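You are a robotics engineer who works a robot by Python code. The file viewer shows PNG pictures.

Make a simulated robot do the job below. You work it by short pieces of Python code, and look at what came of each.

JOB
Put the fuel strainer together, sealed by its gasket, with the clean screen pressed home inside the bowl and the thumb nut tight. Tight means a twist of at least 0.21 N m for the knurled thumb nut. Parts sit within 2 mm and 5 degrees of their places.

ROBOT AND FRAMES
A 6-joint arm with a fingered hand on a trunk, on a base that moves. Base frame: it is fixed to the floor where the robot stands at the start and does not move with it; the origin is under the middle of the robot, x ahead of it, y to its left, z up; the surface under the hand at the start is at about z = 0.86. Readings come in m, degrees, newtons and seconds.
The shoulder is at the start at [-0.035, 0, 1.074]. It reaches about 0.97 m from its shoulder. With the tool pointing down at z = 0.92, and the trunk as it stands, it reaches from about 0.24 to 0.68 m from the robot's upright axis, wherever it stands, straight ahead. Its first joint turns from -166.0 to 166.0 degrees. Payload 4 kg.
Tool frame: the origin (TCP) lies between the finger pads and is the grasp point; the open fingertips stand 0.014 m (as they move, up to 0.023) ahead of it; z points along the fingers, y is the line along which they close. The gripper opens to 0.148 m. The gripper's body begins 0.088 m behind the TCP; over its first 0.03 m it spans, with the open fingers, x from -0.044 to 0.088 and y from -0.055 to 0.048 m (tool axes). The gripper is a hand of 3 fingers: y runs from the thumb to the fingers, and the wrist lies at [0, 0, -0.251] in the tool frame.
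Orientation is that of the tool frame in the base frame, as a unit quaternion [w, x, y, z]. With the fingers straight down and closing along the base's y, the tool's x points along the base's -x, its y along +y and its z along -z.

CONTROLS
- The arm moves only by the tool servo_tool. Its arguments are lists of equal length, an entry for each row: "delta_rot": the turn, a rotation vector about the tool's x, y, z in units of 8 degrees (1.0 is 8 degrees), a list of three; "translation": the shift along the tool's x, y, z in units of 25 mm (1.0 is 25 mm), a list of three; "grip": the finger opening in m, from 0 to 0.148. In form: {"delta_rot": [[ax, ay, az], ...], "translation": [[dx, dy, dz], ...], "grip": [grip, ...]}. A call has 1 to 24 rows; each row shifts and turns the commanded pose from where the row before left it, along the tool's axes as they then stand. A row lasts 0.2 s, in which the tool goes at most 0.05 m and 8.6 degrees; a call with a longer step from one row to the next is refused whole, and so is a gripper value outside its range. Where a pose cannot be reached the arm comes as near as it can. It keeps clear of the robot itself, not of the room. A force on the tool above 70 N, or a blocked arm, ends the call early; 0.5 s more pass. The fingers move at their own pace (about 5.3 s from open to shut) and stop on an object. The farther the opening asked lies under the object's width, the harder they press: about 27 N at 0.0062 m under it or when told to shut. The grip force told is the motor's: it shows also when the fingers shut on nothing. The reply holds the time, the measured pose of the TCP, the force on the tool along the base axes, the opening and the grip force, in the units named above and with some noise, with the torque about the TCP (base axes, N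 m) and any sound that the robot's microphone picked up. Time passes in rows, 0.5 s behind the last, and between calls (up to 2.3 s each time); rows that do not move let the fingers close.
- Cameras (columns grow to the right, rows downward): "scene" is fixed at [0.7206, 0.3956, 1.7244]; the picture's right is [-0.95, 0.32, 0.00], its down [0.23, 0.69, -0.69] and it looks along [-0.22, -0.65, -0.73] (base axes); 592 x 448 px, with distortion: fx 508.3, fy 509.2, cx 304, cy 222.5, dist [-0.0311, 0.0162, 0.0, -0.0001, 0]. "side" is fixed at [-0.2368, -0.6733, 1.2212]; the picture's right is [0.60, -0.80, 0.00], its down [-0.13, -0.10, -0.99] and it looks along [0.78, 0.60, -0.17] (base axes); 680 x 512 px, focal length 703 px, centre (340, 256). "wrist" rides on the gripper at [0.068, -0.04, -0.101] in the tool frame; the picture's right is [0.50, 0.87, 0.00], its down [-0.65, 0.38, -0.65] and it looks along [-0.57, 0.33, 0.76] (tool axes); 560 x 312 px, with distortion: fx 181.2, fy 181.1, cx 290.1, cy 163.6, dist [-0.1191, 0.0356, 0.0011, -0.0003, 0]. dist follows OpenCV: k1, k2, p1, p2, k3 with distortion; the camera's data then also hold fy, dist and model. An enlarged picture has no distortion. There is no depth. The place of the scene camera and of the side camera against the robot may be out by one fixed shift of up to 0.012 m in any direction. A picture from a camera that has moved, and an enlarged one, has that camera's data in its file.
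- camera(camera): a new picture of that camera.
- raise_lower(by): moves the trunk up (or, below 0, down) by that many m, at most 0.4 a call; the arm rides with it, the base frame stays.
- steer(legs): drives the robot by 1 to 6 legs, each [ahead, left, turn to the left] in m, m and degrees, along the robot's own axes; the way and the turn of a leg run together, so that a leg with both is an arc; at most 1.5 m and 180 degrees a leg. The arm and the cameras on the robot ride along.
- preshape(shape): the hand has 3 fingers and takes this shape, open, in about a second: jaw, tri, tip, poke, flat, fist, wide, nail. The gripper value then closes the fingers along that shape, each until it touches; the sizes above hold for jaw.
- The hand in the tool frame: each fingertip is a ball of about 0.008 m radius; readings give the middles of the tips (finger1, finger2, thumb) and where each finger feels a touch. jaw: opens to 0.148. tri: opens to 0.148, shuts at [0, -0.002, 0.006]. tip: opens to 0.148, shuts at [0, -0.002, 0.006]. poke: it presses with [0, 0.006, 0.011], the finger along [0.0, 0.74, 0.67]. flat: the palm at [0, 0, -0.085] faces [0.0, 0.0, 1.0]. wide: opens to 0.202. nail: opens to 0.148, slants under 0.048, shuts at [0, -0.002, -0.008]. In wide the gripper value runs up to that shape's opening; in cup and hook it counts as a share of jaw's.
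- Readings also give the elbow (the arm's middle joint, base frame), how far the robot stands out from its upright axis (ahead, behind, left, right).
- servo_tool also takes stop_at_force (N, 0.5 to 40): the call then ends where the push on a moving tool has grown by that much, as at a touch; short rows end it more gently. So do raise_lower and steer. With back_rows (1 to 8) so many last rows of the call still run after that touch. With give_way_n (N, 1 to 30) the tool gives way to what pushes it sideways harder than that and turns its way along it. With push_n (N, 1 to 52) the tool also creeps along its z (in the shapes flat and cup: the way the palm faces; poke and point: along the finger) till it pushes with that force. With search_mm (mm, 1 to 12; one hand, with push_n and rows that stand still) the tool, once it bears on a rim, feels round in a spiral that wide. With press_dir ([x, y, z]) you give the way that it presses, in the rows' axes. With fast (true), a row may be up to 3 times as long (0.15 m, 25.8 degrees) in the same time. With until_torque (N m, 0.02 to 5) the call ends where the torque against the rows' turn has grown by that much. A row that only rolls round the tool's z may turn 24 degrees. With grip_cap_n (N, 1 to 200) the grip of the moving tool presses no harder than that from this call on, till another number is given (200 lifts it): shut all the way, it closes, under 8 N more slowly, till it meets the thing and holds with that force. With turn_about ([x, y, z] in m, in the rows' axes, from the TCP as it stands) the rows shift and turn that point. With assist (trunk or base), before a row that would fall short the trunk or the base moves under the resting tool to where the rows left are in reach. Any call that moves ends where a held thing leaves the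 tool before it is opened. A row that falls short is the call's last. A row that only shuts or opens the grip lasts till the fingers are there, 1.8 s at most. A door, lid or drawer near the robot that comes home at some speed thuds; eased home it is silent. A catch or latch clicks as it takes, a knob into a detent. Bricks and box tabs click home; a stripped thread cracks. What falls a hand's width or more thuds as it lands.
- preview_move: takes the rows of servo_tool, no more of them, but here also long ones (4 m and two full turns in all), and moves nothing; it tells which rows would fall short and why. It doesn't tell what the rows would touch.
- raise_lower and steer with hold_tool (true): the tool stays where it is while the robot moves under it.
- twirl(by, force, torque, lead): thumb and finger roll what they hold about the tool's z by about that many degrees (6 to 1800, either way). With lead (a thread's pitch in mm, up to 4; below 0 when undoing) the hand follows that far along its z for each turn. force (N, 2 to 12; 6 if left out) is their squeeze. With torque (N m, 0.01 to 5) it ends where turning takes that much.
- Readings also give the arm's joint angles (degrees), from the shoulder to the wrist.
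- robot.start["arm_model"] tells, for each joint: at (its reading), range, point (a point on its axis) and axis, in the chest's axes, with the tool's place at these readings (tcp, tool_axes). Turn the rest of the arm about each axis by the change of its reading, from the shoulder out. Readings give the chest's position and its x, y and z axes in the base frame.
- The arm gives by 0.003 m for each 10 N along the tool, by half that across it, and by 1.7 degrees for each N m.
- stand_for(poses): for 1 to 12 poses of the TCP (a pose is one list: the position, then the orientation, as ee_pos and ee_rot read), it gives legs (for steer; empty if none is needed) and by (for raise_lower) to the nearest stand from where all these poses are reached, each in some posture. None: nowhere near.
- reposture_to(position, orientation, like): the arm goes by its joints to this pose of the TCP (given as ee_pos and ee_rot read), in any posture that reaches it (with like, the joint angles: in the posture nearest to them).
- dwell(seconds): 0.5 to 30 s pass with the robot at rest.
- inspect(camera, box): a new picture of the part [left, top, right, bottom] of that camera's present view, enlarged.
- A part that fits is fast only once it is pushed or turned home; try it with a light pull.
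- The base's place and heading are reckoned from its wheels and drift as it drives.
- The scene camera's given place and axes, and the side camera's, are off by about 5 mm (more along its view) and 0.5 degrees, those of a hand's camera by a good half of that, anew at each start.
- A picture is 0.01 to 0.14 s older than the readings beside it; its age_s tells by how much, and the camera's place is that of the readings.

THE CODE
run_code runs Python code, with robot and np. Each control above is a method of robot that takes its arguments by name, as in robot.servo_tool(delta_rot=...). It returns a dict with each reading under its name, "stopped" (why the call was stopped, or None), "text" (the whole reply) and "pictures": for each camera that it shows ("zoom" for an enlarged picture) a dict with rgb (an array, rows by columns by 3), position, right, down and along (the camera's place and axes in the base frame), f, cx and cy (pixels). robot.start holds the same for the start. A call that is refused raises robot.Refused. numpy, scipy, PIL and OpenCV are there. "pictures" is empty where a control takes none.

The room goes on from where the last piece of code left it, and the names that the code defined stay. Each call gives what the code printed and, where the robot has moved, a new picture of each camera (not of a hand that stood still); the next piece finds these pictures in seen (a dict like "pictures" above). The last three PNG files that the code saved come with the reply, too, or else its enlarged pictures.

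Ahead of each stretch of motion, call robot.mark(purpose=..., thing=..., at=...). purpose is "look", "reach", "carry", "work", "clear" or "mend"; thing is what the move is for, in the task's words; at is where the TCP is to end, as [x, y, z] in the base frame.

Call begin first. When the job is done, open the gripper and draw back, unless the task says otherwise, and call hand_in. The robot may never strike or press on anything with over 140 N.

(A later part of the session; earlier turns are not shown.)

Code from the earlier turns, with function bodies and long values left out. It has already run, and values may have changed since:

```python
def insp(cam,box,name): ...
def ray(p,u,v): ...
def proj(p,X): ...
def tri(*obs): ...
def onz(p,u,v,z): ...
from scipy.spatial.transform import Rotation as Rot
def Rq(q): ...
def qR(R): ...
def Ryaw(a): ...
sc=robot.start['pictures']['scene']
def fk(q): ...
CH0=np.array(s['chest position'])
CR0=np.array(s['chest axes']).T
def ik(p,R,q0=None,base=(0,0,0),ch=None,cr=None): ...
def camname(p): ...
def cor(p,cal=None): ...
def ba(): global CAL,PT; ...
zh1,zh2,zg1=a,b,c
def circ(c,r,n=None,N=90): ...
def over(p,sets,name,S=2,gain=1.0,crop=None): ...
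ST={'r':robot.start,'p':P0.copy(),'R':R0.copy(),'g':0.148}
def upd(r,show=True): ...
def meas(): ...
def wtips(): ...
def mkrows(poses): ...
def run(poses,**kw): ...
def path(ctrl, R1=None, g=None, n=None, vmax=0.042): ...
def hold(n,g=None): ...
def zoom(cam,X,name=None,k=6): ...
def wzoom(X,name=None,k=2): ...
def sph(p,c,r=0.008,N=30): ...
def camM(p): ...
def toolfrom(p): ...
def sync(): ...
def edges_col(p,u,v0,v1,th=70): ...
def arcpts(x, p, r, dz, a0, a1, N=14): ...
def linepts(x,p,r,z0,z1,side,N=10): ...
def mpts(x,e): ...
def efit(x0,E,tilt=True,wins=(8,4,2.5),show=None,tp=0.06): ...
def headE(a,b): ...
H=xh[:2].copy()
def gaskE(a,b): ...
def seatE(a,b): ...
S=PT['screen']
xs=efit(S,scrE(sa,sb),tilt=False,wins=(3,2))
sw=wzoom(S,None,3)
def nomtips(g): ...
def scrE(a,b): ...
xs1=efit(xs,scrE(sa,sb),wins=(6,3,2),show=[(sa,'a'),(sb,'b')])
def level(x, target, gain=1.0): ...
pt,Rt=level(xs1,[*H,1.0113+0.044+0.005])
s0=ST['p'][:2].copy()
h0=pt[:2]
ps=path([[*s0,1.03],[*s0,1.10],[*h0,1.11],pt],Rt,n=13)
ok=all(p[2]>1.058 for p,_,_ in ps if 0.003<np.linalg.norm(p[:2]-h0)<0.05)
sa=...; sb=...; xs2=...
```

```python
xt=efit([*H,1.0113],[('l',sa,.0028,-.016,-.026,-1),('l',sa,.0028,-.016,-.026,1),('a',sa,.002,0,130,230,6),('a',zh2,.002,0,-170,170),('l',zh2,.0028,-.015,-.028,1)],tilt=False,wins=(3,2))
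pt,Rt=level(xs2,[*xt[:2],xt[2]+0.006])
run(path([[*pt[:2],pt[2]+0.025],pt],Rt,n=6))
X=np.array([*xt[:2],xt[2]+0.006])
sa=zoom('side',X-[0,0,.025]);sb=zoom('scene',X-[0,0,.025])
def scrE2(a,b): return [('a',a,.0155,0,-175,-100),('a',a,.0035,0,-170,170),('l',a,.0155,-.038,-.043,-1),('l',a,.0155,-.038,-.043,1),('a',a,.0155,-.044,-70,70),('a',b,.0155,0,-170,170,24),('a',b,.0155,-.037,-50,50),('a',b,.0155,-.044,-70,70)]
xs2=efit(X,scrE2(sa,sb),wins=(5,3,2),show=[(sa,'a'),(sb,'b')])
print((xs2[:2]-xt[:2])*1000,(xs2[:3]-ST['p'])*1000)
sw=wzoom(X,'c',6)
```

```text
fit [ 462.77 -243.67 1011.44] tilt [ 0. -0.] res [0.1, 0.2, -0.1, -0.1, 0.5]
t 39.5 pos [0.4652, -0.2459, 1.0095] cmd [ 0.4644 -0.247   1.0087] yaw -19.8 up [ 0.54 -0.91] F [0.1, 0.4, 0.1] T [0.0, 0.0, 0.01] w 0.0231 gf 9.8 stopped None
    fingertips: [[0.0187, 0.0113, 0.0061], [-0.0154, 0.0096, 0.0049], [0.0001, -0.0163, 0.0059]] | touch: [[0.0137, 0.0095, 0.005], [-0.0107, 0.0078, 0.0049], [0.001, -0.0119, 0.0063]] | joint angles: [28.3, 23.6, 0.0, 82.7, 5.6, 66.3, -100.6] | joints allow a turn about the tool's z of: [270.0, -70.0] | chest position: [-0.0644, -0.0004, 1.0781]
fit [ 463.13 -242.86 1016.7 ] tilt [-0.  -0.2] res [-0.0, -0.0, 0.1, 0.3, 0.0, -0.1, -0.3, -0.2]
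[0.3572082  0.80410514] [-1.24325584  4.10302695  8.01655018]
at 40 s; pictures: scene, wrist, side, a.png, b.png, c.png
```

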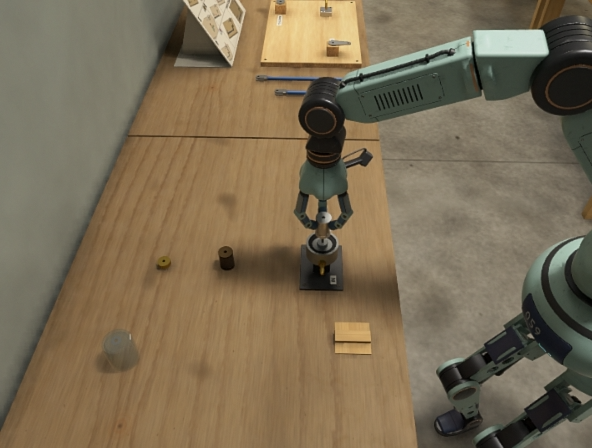

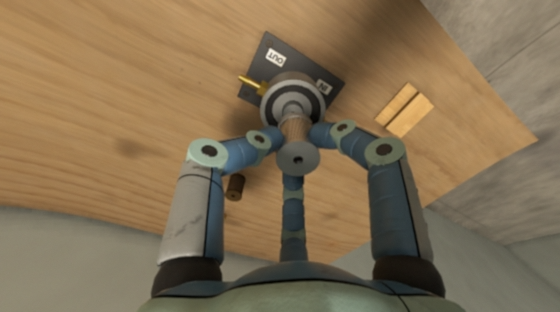

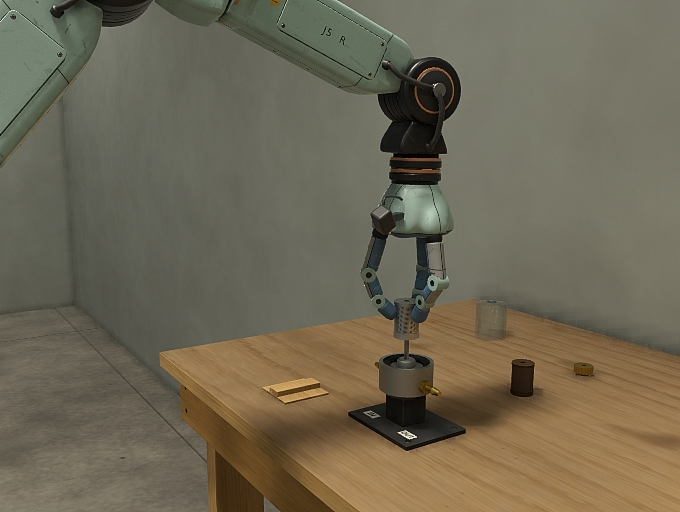

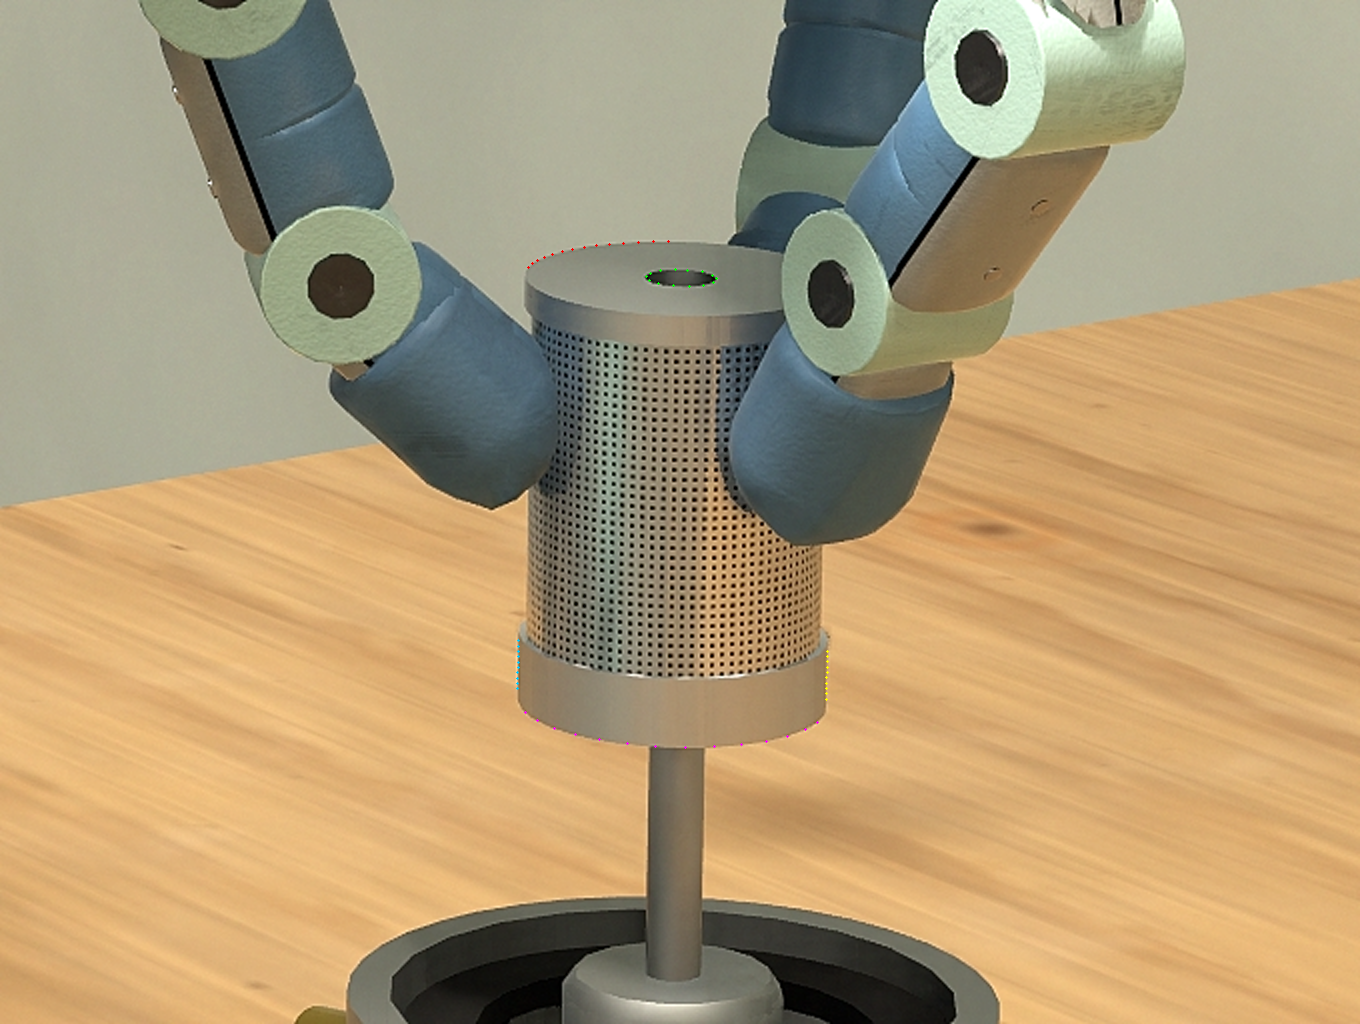

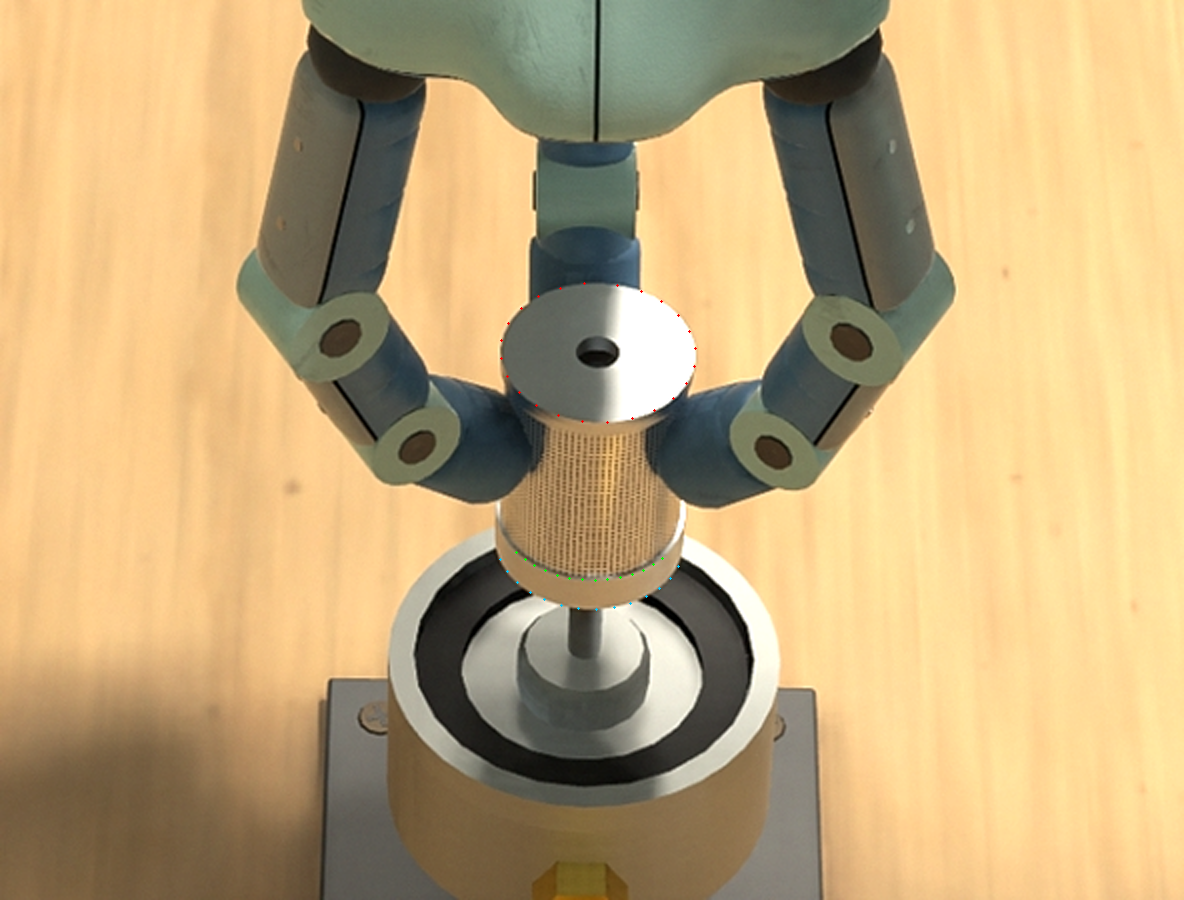

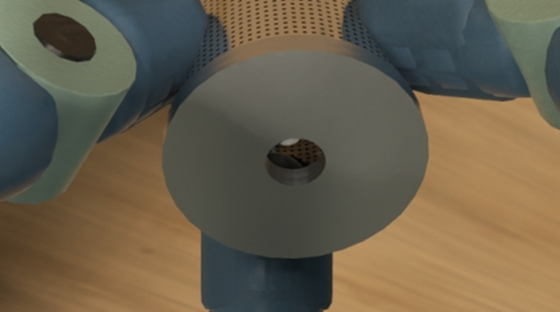

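```python
p0=ST['p']+[-0.0003,-0.0007,0];R=ST['R']
dz=[0.0005,0.0015,0.003,0.005,0.008,0.012,0.016,0.020,0.023,0.0255,0.0265]
r=run([(p0-[0,0,d],R,0.0) for d in dz],stop_at_force=4)
X=np.array([*H,ST['p'][2]+0.008])
sa=zoom('side',X-[0,0,.015]);sb=zoom('scene',X-[0,0,.015])
def scrE3(a,b): return [('a',a,.0155,0,-160,-100),('a',a,.015,-.037,-60,60),('l',a,.015,-.026,-.035,-1),('l',a,.015,-.029,-.035,1),('a',b,.0155,0,-150,150,24),('a',b,.0155,-.037,-50,50)]
xs3=efit(X,scrE3(sa,sb),wins=(6,3,2),show=[(sa,'a'),(sb,'b')])
print((xs3[:2]-H)*1000,(xs3[:3]-ST['p'])*1000)
```

```text
t 42.0 pos [0.4649, -0.2467, 0.9806] cmd [ 0.4641 -0.2477  0.9822] yaw -19.8 up [ 0.54 -0.91] F [0.2, -0.3, 0.6] T [0.01, 0.04, 0.03] w 0.0231 gf 9.7 stopped None
    fingertips: [[0.0177, 0.011, 0.0058], [-0.0154, 0.0096, 0.0049], [0.0001, -0.0163, 0.0059]] | touch: [[0.014, 0.0089, 0.005], [-0.0113, 0.0082, 0.0055], [0.0017, -0.0116, 0.0061]] | joint angles: [28.2, 25.1, 0.0, 84.8, 5.8, 62.7, -100.9] | joints allow a turn about the tool's z of: [270.0, -70.0] | chest position: [-0.0644, -0.0004, 1.0781]
fit [ 463.31 -244.1   990.33] tilt [ 0.3 -0. ] res [-0.2, -0.1, -0.5, 2.0, -0.2, -1.9]
[ 0.56350168 -0.30652546] [-0.76955952  3.56844742  8.14203451]
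at 42 s; pictures: scene, wrist, side, a.png, b.png
```

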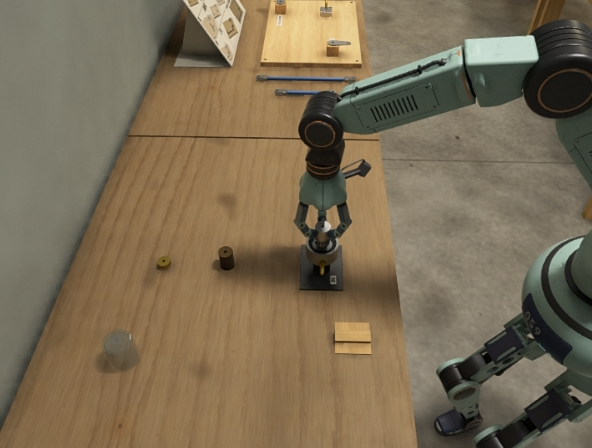

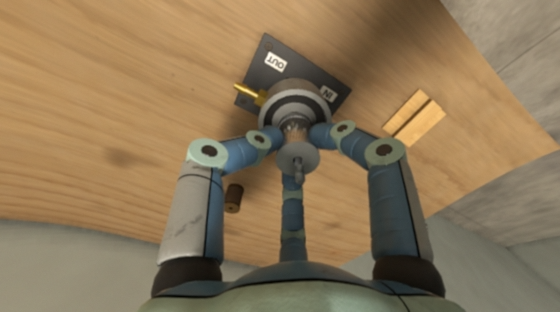

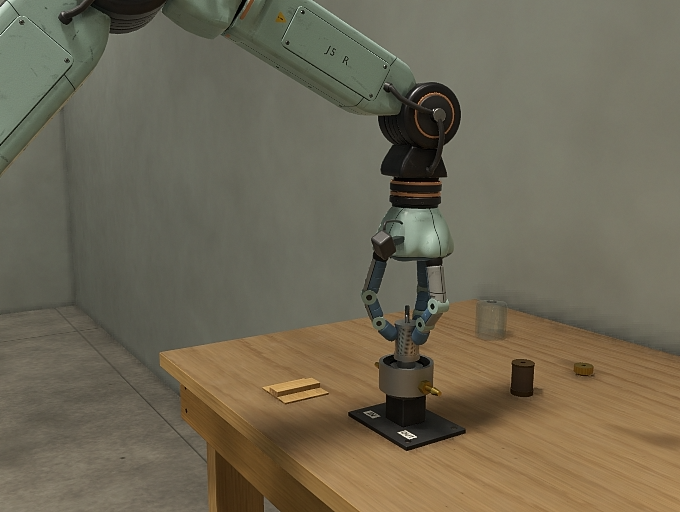

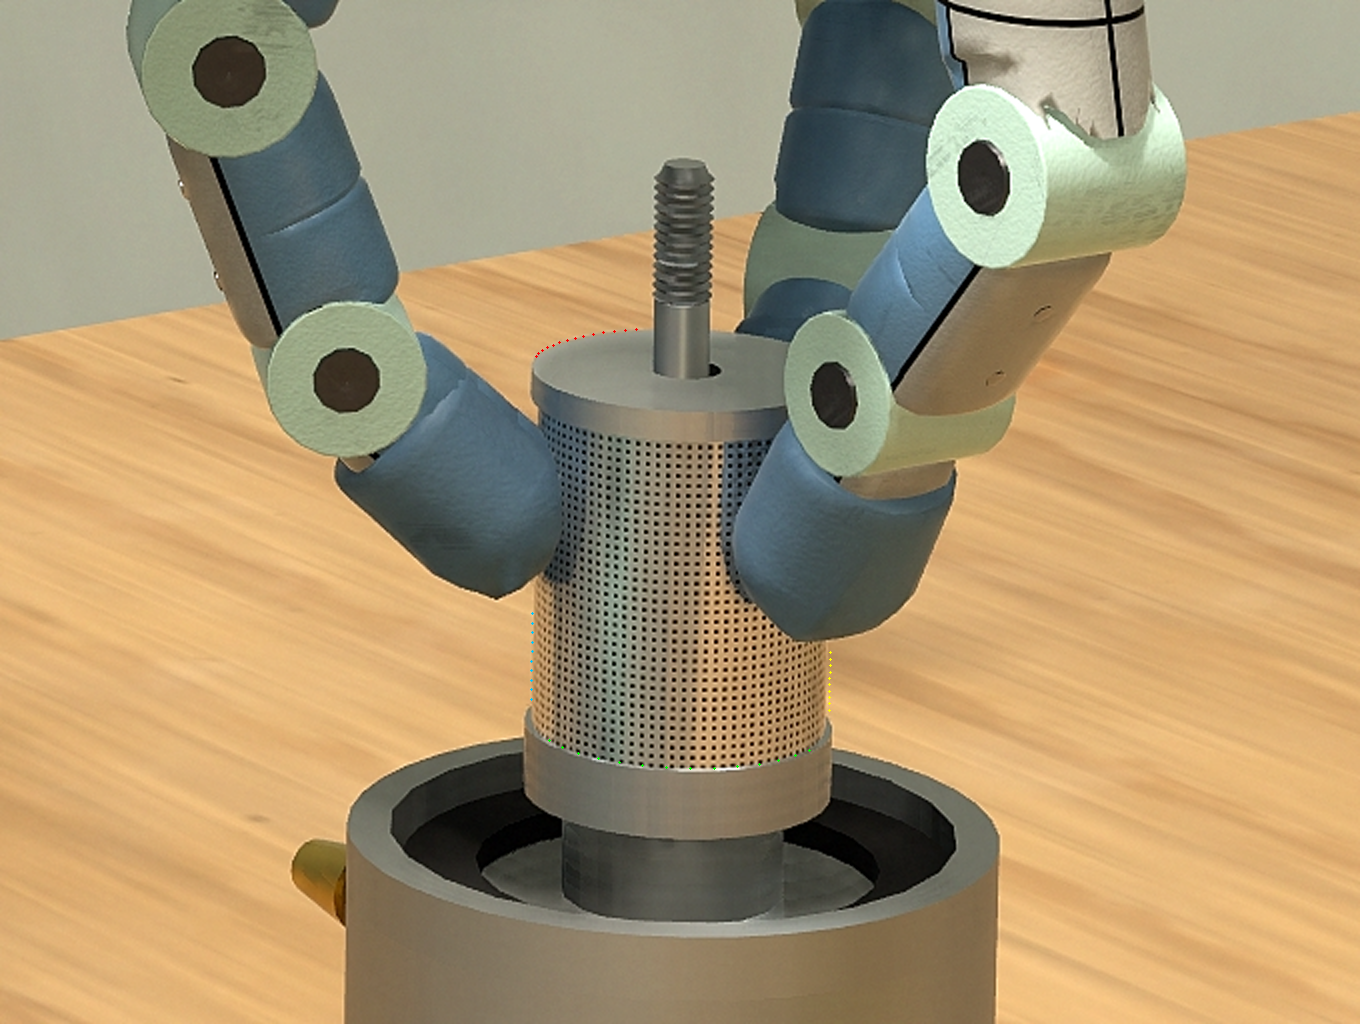

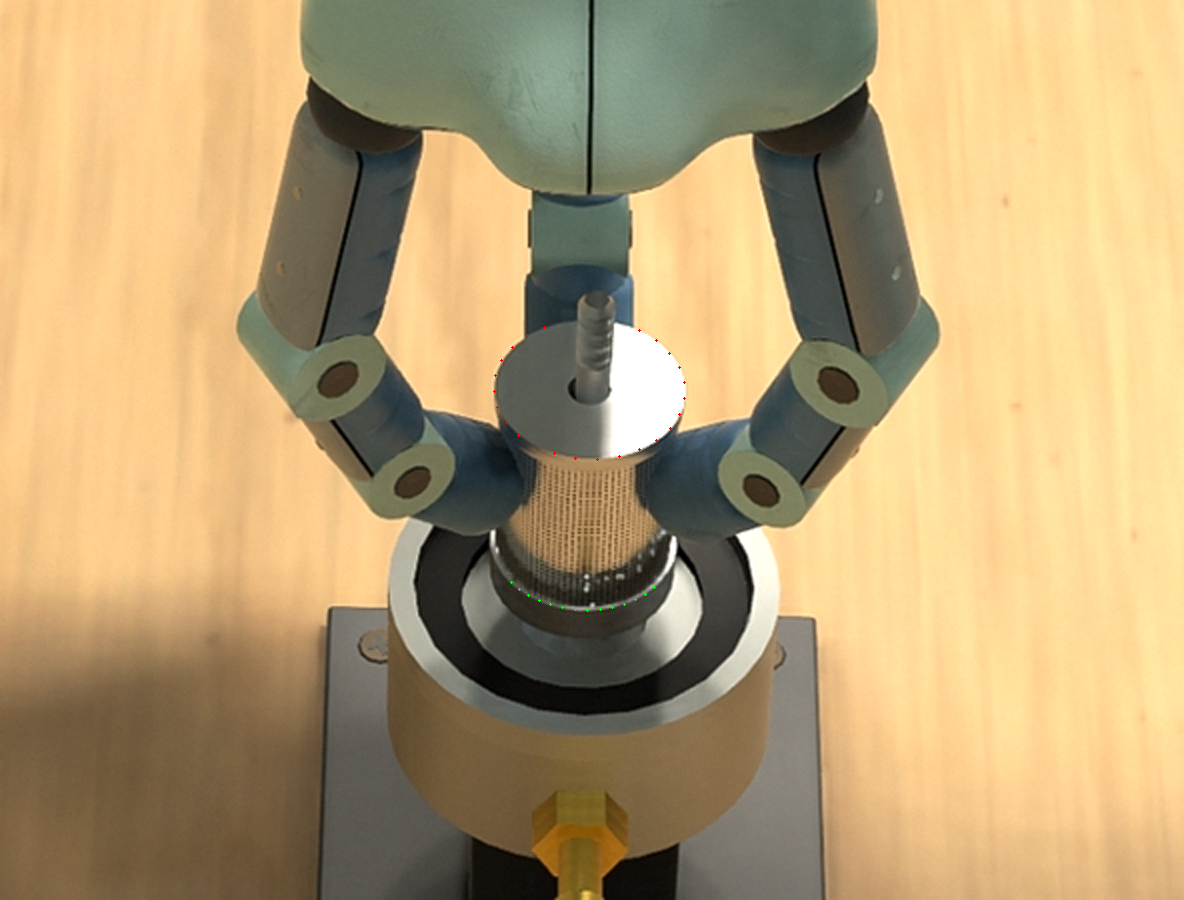

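```python
robot.mark(purpose='work',thing='clean screen',at=[0.4637,-0.2474,0.971])
p0=ST['p']+[-0.0004,0.0003,0];R=ST['R']
dz=[0.0007,0.002,0.0035,0.005,0.0065,0.008,0.009,0.010,0.011,0.012,0.012,0.012,0.012]
r=run([(p0-[0,0,d],R,0.0) for d in dz],stop_at_force=12)
def scrE3(a,b): return [('a',a,.0155,0,-160,-100),('a',a,.0155,0,-70,20),('a',a,.0155,-.003,-50,20),('a',b,.0155,0,-150,150,24)]
def look_scr(z,wins=(6,3,2)):
    global sa,sb
    X=np.array([*H,z])
    sa=zoom('side',[*H,0.968]);sb=zoom('scene',[*H,0.968])
    x=efit(X,scrE3(sa,sb),tilt=False,wins=wins,show=[(sa,'a'),(sb,'b')])
    print((x[:2]-H)*1000,(x[:3]-ST['p'])*1000);return x
look_scr(ST['p'][2]+0.008+0.0004*r['contact_force'][2])
```

```text
t 44.8 pos [0.4633, -0.2457, 0.9709] cmd [ 0.4637 -0.2474  0.9702] yaw -19.8 up [ 0.54 -0.91] F [0.7, -0.3, 2.2] T [-0.02, -0.01, -0.04] w 0.0229 gf 10.1 stopped None
    mean force: [0.73, 0.19, 2.38] | fingertips: [[0.0179, 0.0126, 0.0046], [-0.0171, 0.0107, 0.0053], [0.0004, -0.0169, 0.0049]] | touch: [[0.0138, 0.0093, 0.0049], [-0.0124, 0.0087, 0.0059], [0.0016, -0.0116, 0.0052]] | joint angles: [28.2, 25.6, 0.0, 85.8, 5.9, 61.1, -101.0] | joints allow a turn about the tool's z of: [270.0, -70.0] | chest position: [-0.0645, -0.0003, 1.0781] | heard: snap
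fit [ 462.71 -243.88  979.6 ] tilt [-0. -0.] res [0.3, -0.1, 1.4, -0.1]
[-0.02825155 -0.08994021] [-0.96131275  3.48503267  9.41301767]
at 45 s; pictures: scene, wrist, side, a.png, b.png
```

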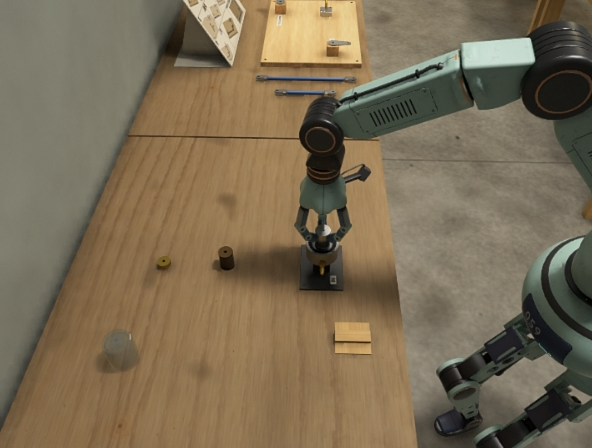

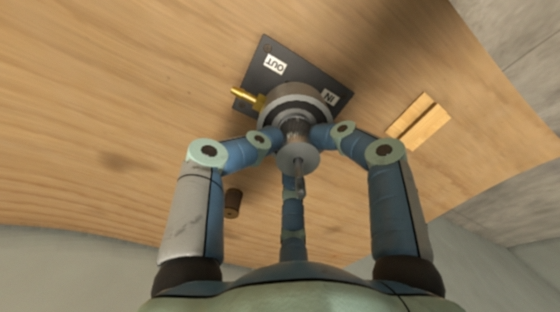

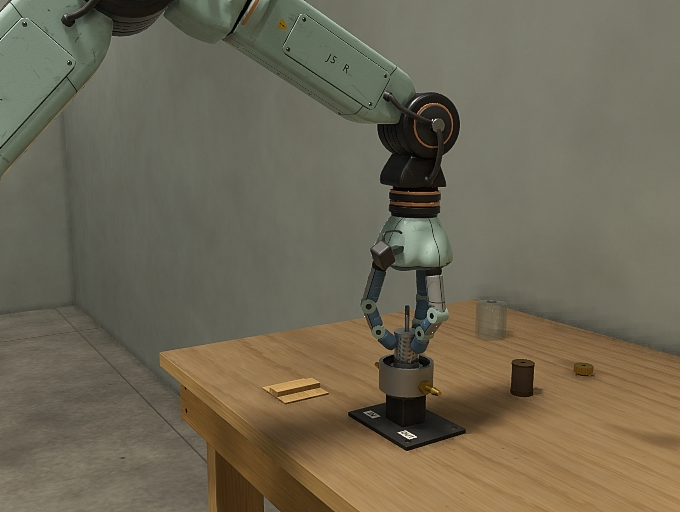

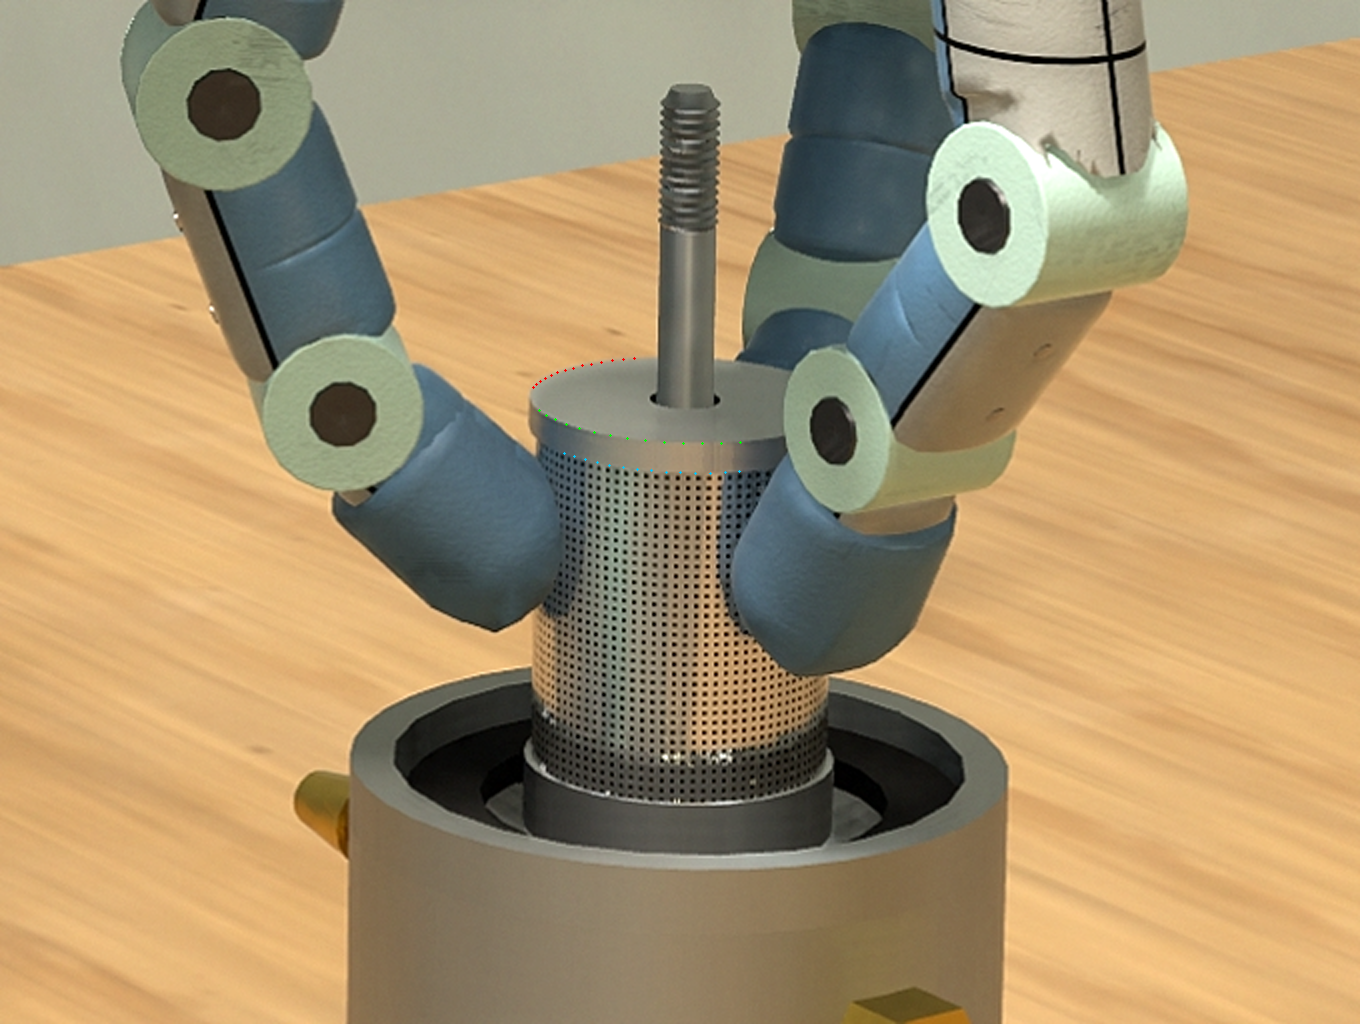

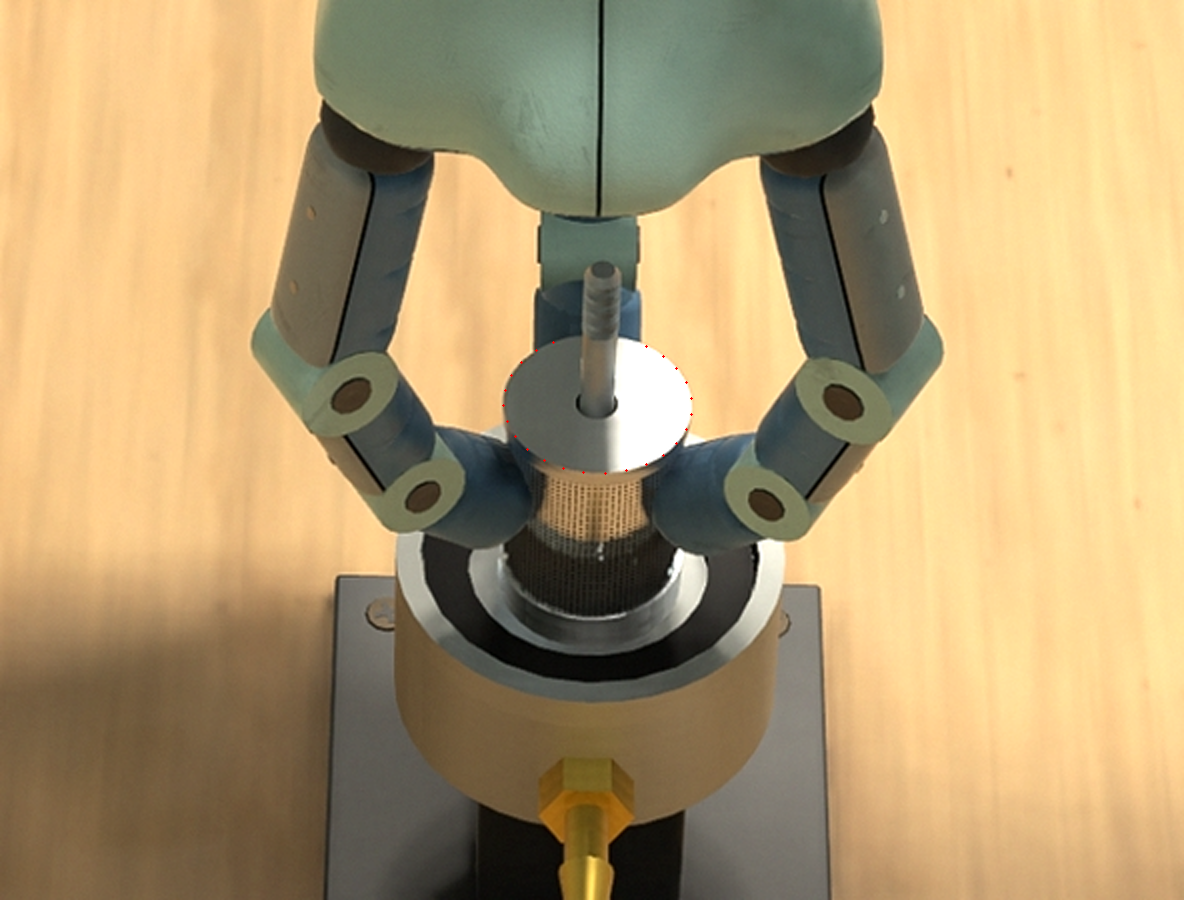

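```python
robot.mark(purpose='work',thing='clean screen',at=[0.4637,-0.2474,0.973])
ps=path([ST['p']+[0,0,0.0026]],n=3)
r=run(ps+[ps[-1]]*3)
look_scr(0.9798)
```

```text
t 46.3 pos [0.4634, -0.2456, 0.9714] cmd [ 0.4637 -0.2474  0.9728] yaw -19.8 up [ 0.54 -0.91] F [0.2, 0.7, -2.0] T [-0.02, -0.04, -0.02] w 0.0228 gf 9.6 stopped None
    mean force: [0.17, 0.32, -2.35] | fingertips: [[0.0177, 0.0102, 0.005], [-0.0171, 0.0107, 0.0053], [0.0004, -0.0169, 0.0049]] | touch: [[0.0137, 0.0095, 0.0045], [-0.0106, 0.008, 0.0056], [0.0016, -0.0108, 0.006]] | joint angles: [28.1, 25.6, 0.0, 85.7, 5.9, 61.3, -100.9] | joints allow a turn about the tool's z of: [270.0, -70.0] | chest position: [-0.0643, -0.0005, 1.0781]
fit [ 462.76 -243.87  979.6 ] tilt [-0. -0.] res [0.3, -0.1, 1.4, -0.1]
[ 0.02011454 -0.08093687] [-0.91294666  3.49403602  6.81835018]
at 46 s; pictures: scene, wrist, side, a.png, b.png
```

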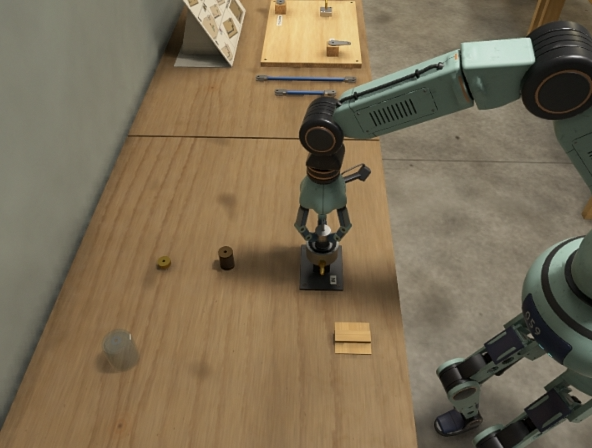

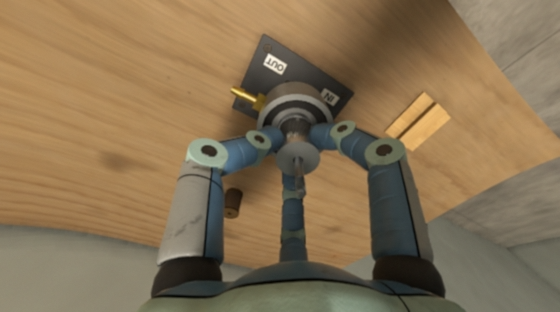

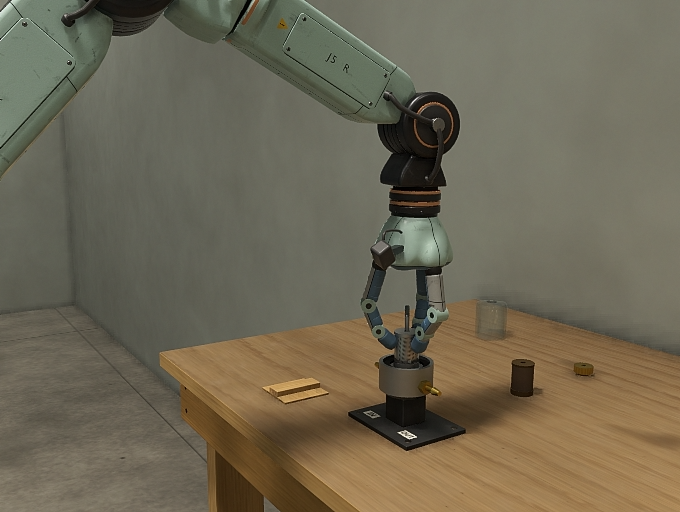

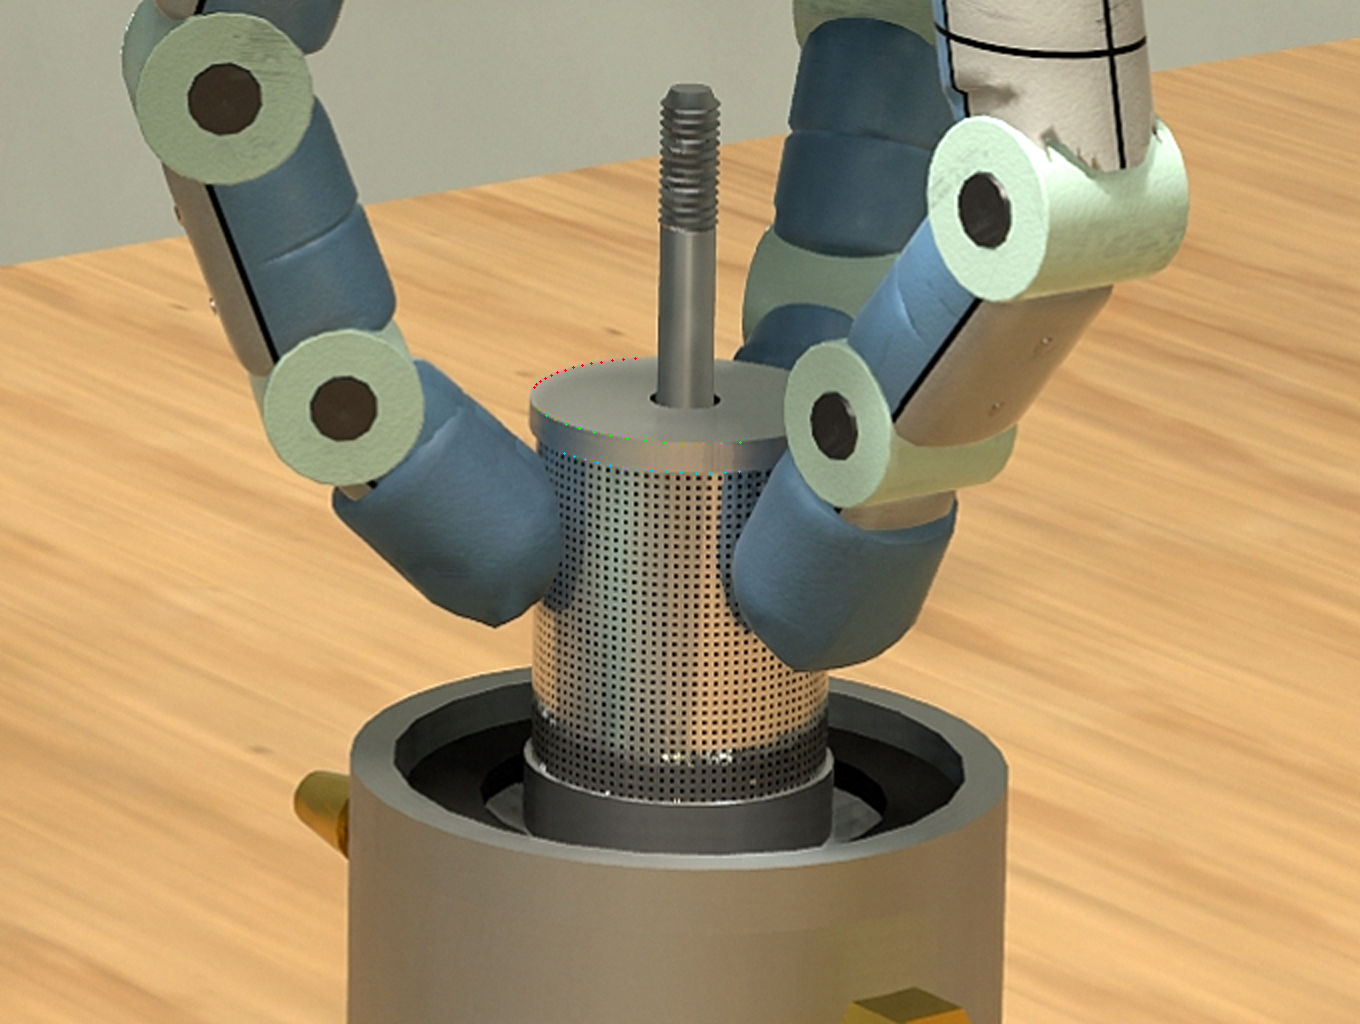

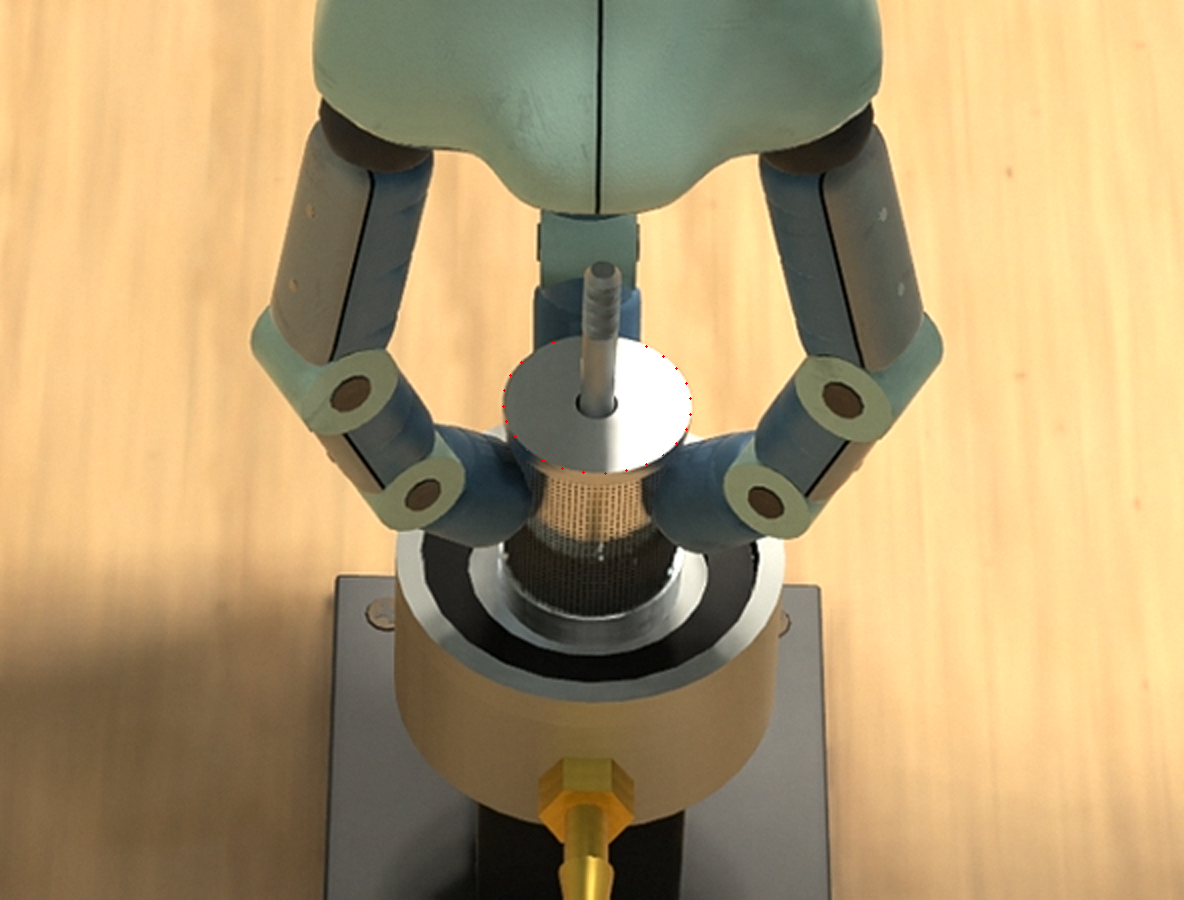

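```python
o,d=ray(cor(sc),522,288);ax=CR0[:,2];n_=np.cross(d,ax);n_/=np.linalg.norm(n_);print('trunk radius',abs((o-CH0)@n_))
s_=np.linalg.lstsq(np.stack([d,-ax],1),CH0-o,rcond=None)[0];print(o+d*s_[0],CH0+ax*s_[1])
e0,e1_=onz(cor(sc),380,140,0.8604),onz(cor(sc),415,447,0.8604);t_=(e1_-e0)/np.linalg.norm(e1_-e0);nT=np.array([t_[1],-t_[0],0]);print('edge',nT,e0@nT)
robot.mark(purpose='clear',thing='clean screen',at=[0.4637,-0.2465,1.045])
run(hold(1,0.045))
run(path([[0.4637,-0.2465,1.045]],Ryaw(-19.8),g=0.076,n=6))
B=PT['bowl']
ba_=zoom('side',B-[0,0,.03]);bb=zoom('scene',B-[0,0,.03])
def enh(p,name,crop,S=3,sets=()):
    im=p['rgb'][crop[1]:crop[3],crop[0]:crop[2]].astype(float);lo,hi=np.percentile(im,0.5,axis=(0,1)),np.percentile(im,99.5,axis=(0,1))
    q=dict(p);q['rgb']=np.clip((p['rgb']-lo)/(hi-lo)*235+10,0,255);over(q,sets,name,S=S,crop=crop)
bs=[circ(B,0.0035,N=12),circ(B,0.009,N=24),circ([*B[:2],0.8604],0.0275,N=40)]
enh(ba_,'a',[210,110,470,410],sets=bs);enh(bb,'b',[170,100,420,350],S=4,sets=bs)
```

```text
trunk radius 0.16974931690947748
[-0.00454611 -0.12428546  0.73892173] [-1.18941271e-01 -4.00000000e-04  7.58440163e-01]
edge [ 0.93702165 -0.34927128  0.        ] 0.36142206006888977
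t 47.4 pos [0.4644, -0.2466, 0.9726] cmd [ 0.4637 -0.2474  0.9728] yaw -19.8 up [ 0.54 -0.91] F [-0.5, 0.5, -1.1] T [-0.01, -0.02, -0.01] w 0.0461 gf 0.1 stopped None
    mean force: [0.18, 0.0, -0.61] | fingertips: [[0.0274, 0.0163, 0.0064], [-0.0269, 0.0156, 0.0065], [0.0002, -0.0297, 0.006]] | joint angles: [28.2, 25.6, 0.0, 85.6, 5.8, 61.4, -100.9] | joints allow a turn about the tool's z of: [270.0, -70.0] | chest position: [-0.0644, -0.0004, 1.0781]
t 49.1 pos [0.4638, -0.2453, 1.0452] cmd [ 0.4637 -0.2465  1.045 ] yaw -19.8 up [-0.21  0.15] F [-0.1, -0.5, -0.1] T [-0.01, -0.04, 0.0] w 0.0758 gf 0.1 stopped None
    fingertips: [[0.0391, 0.0229, 0.0063], [-0.0397, 0.0236, 0.0058], [0.0001, -0.0459, 0.0062]] | joint angles: [28.3, 20.9, 0.0, 80.9, 4.8, 69.6, -99.8] | joints allow a turn about the tool's z of: [270.0, -70.0] | chest position: [-0.0645, -0.0004, 1.078]
at 49 s; pictures: scene, wrist, side, a.png, b.png
```

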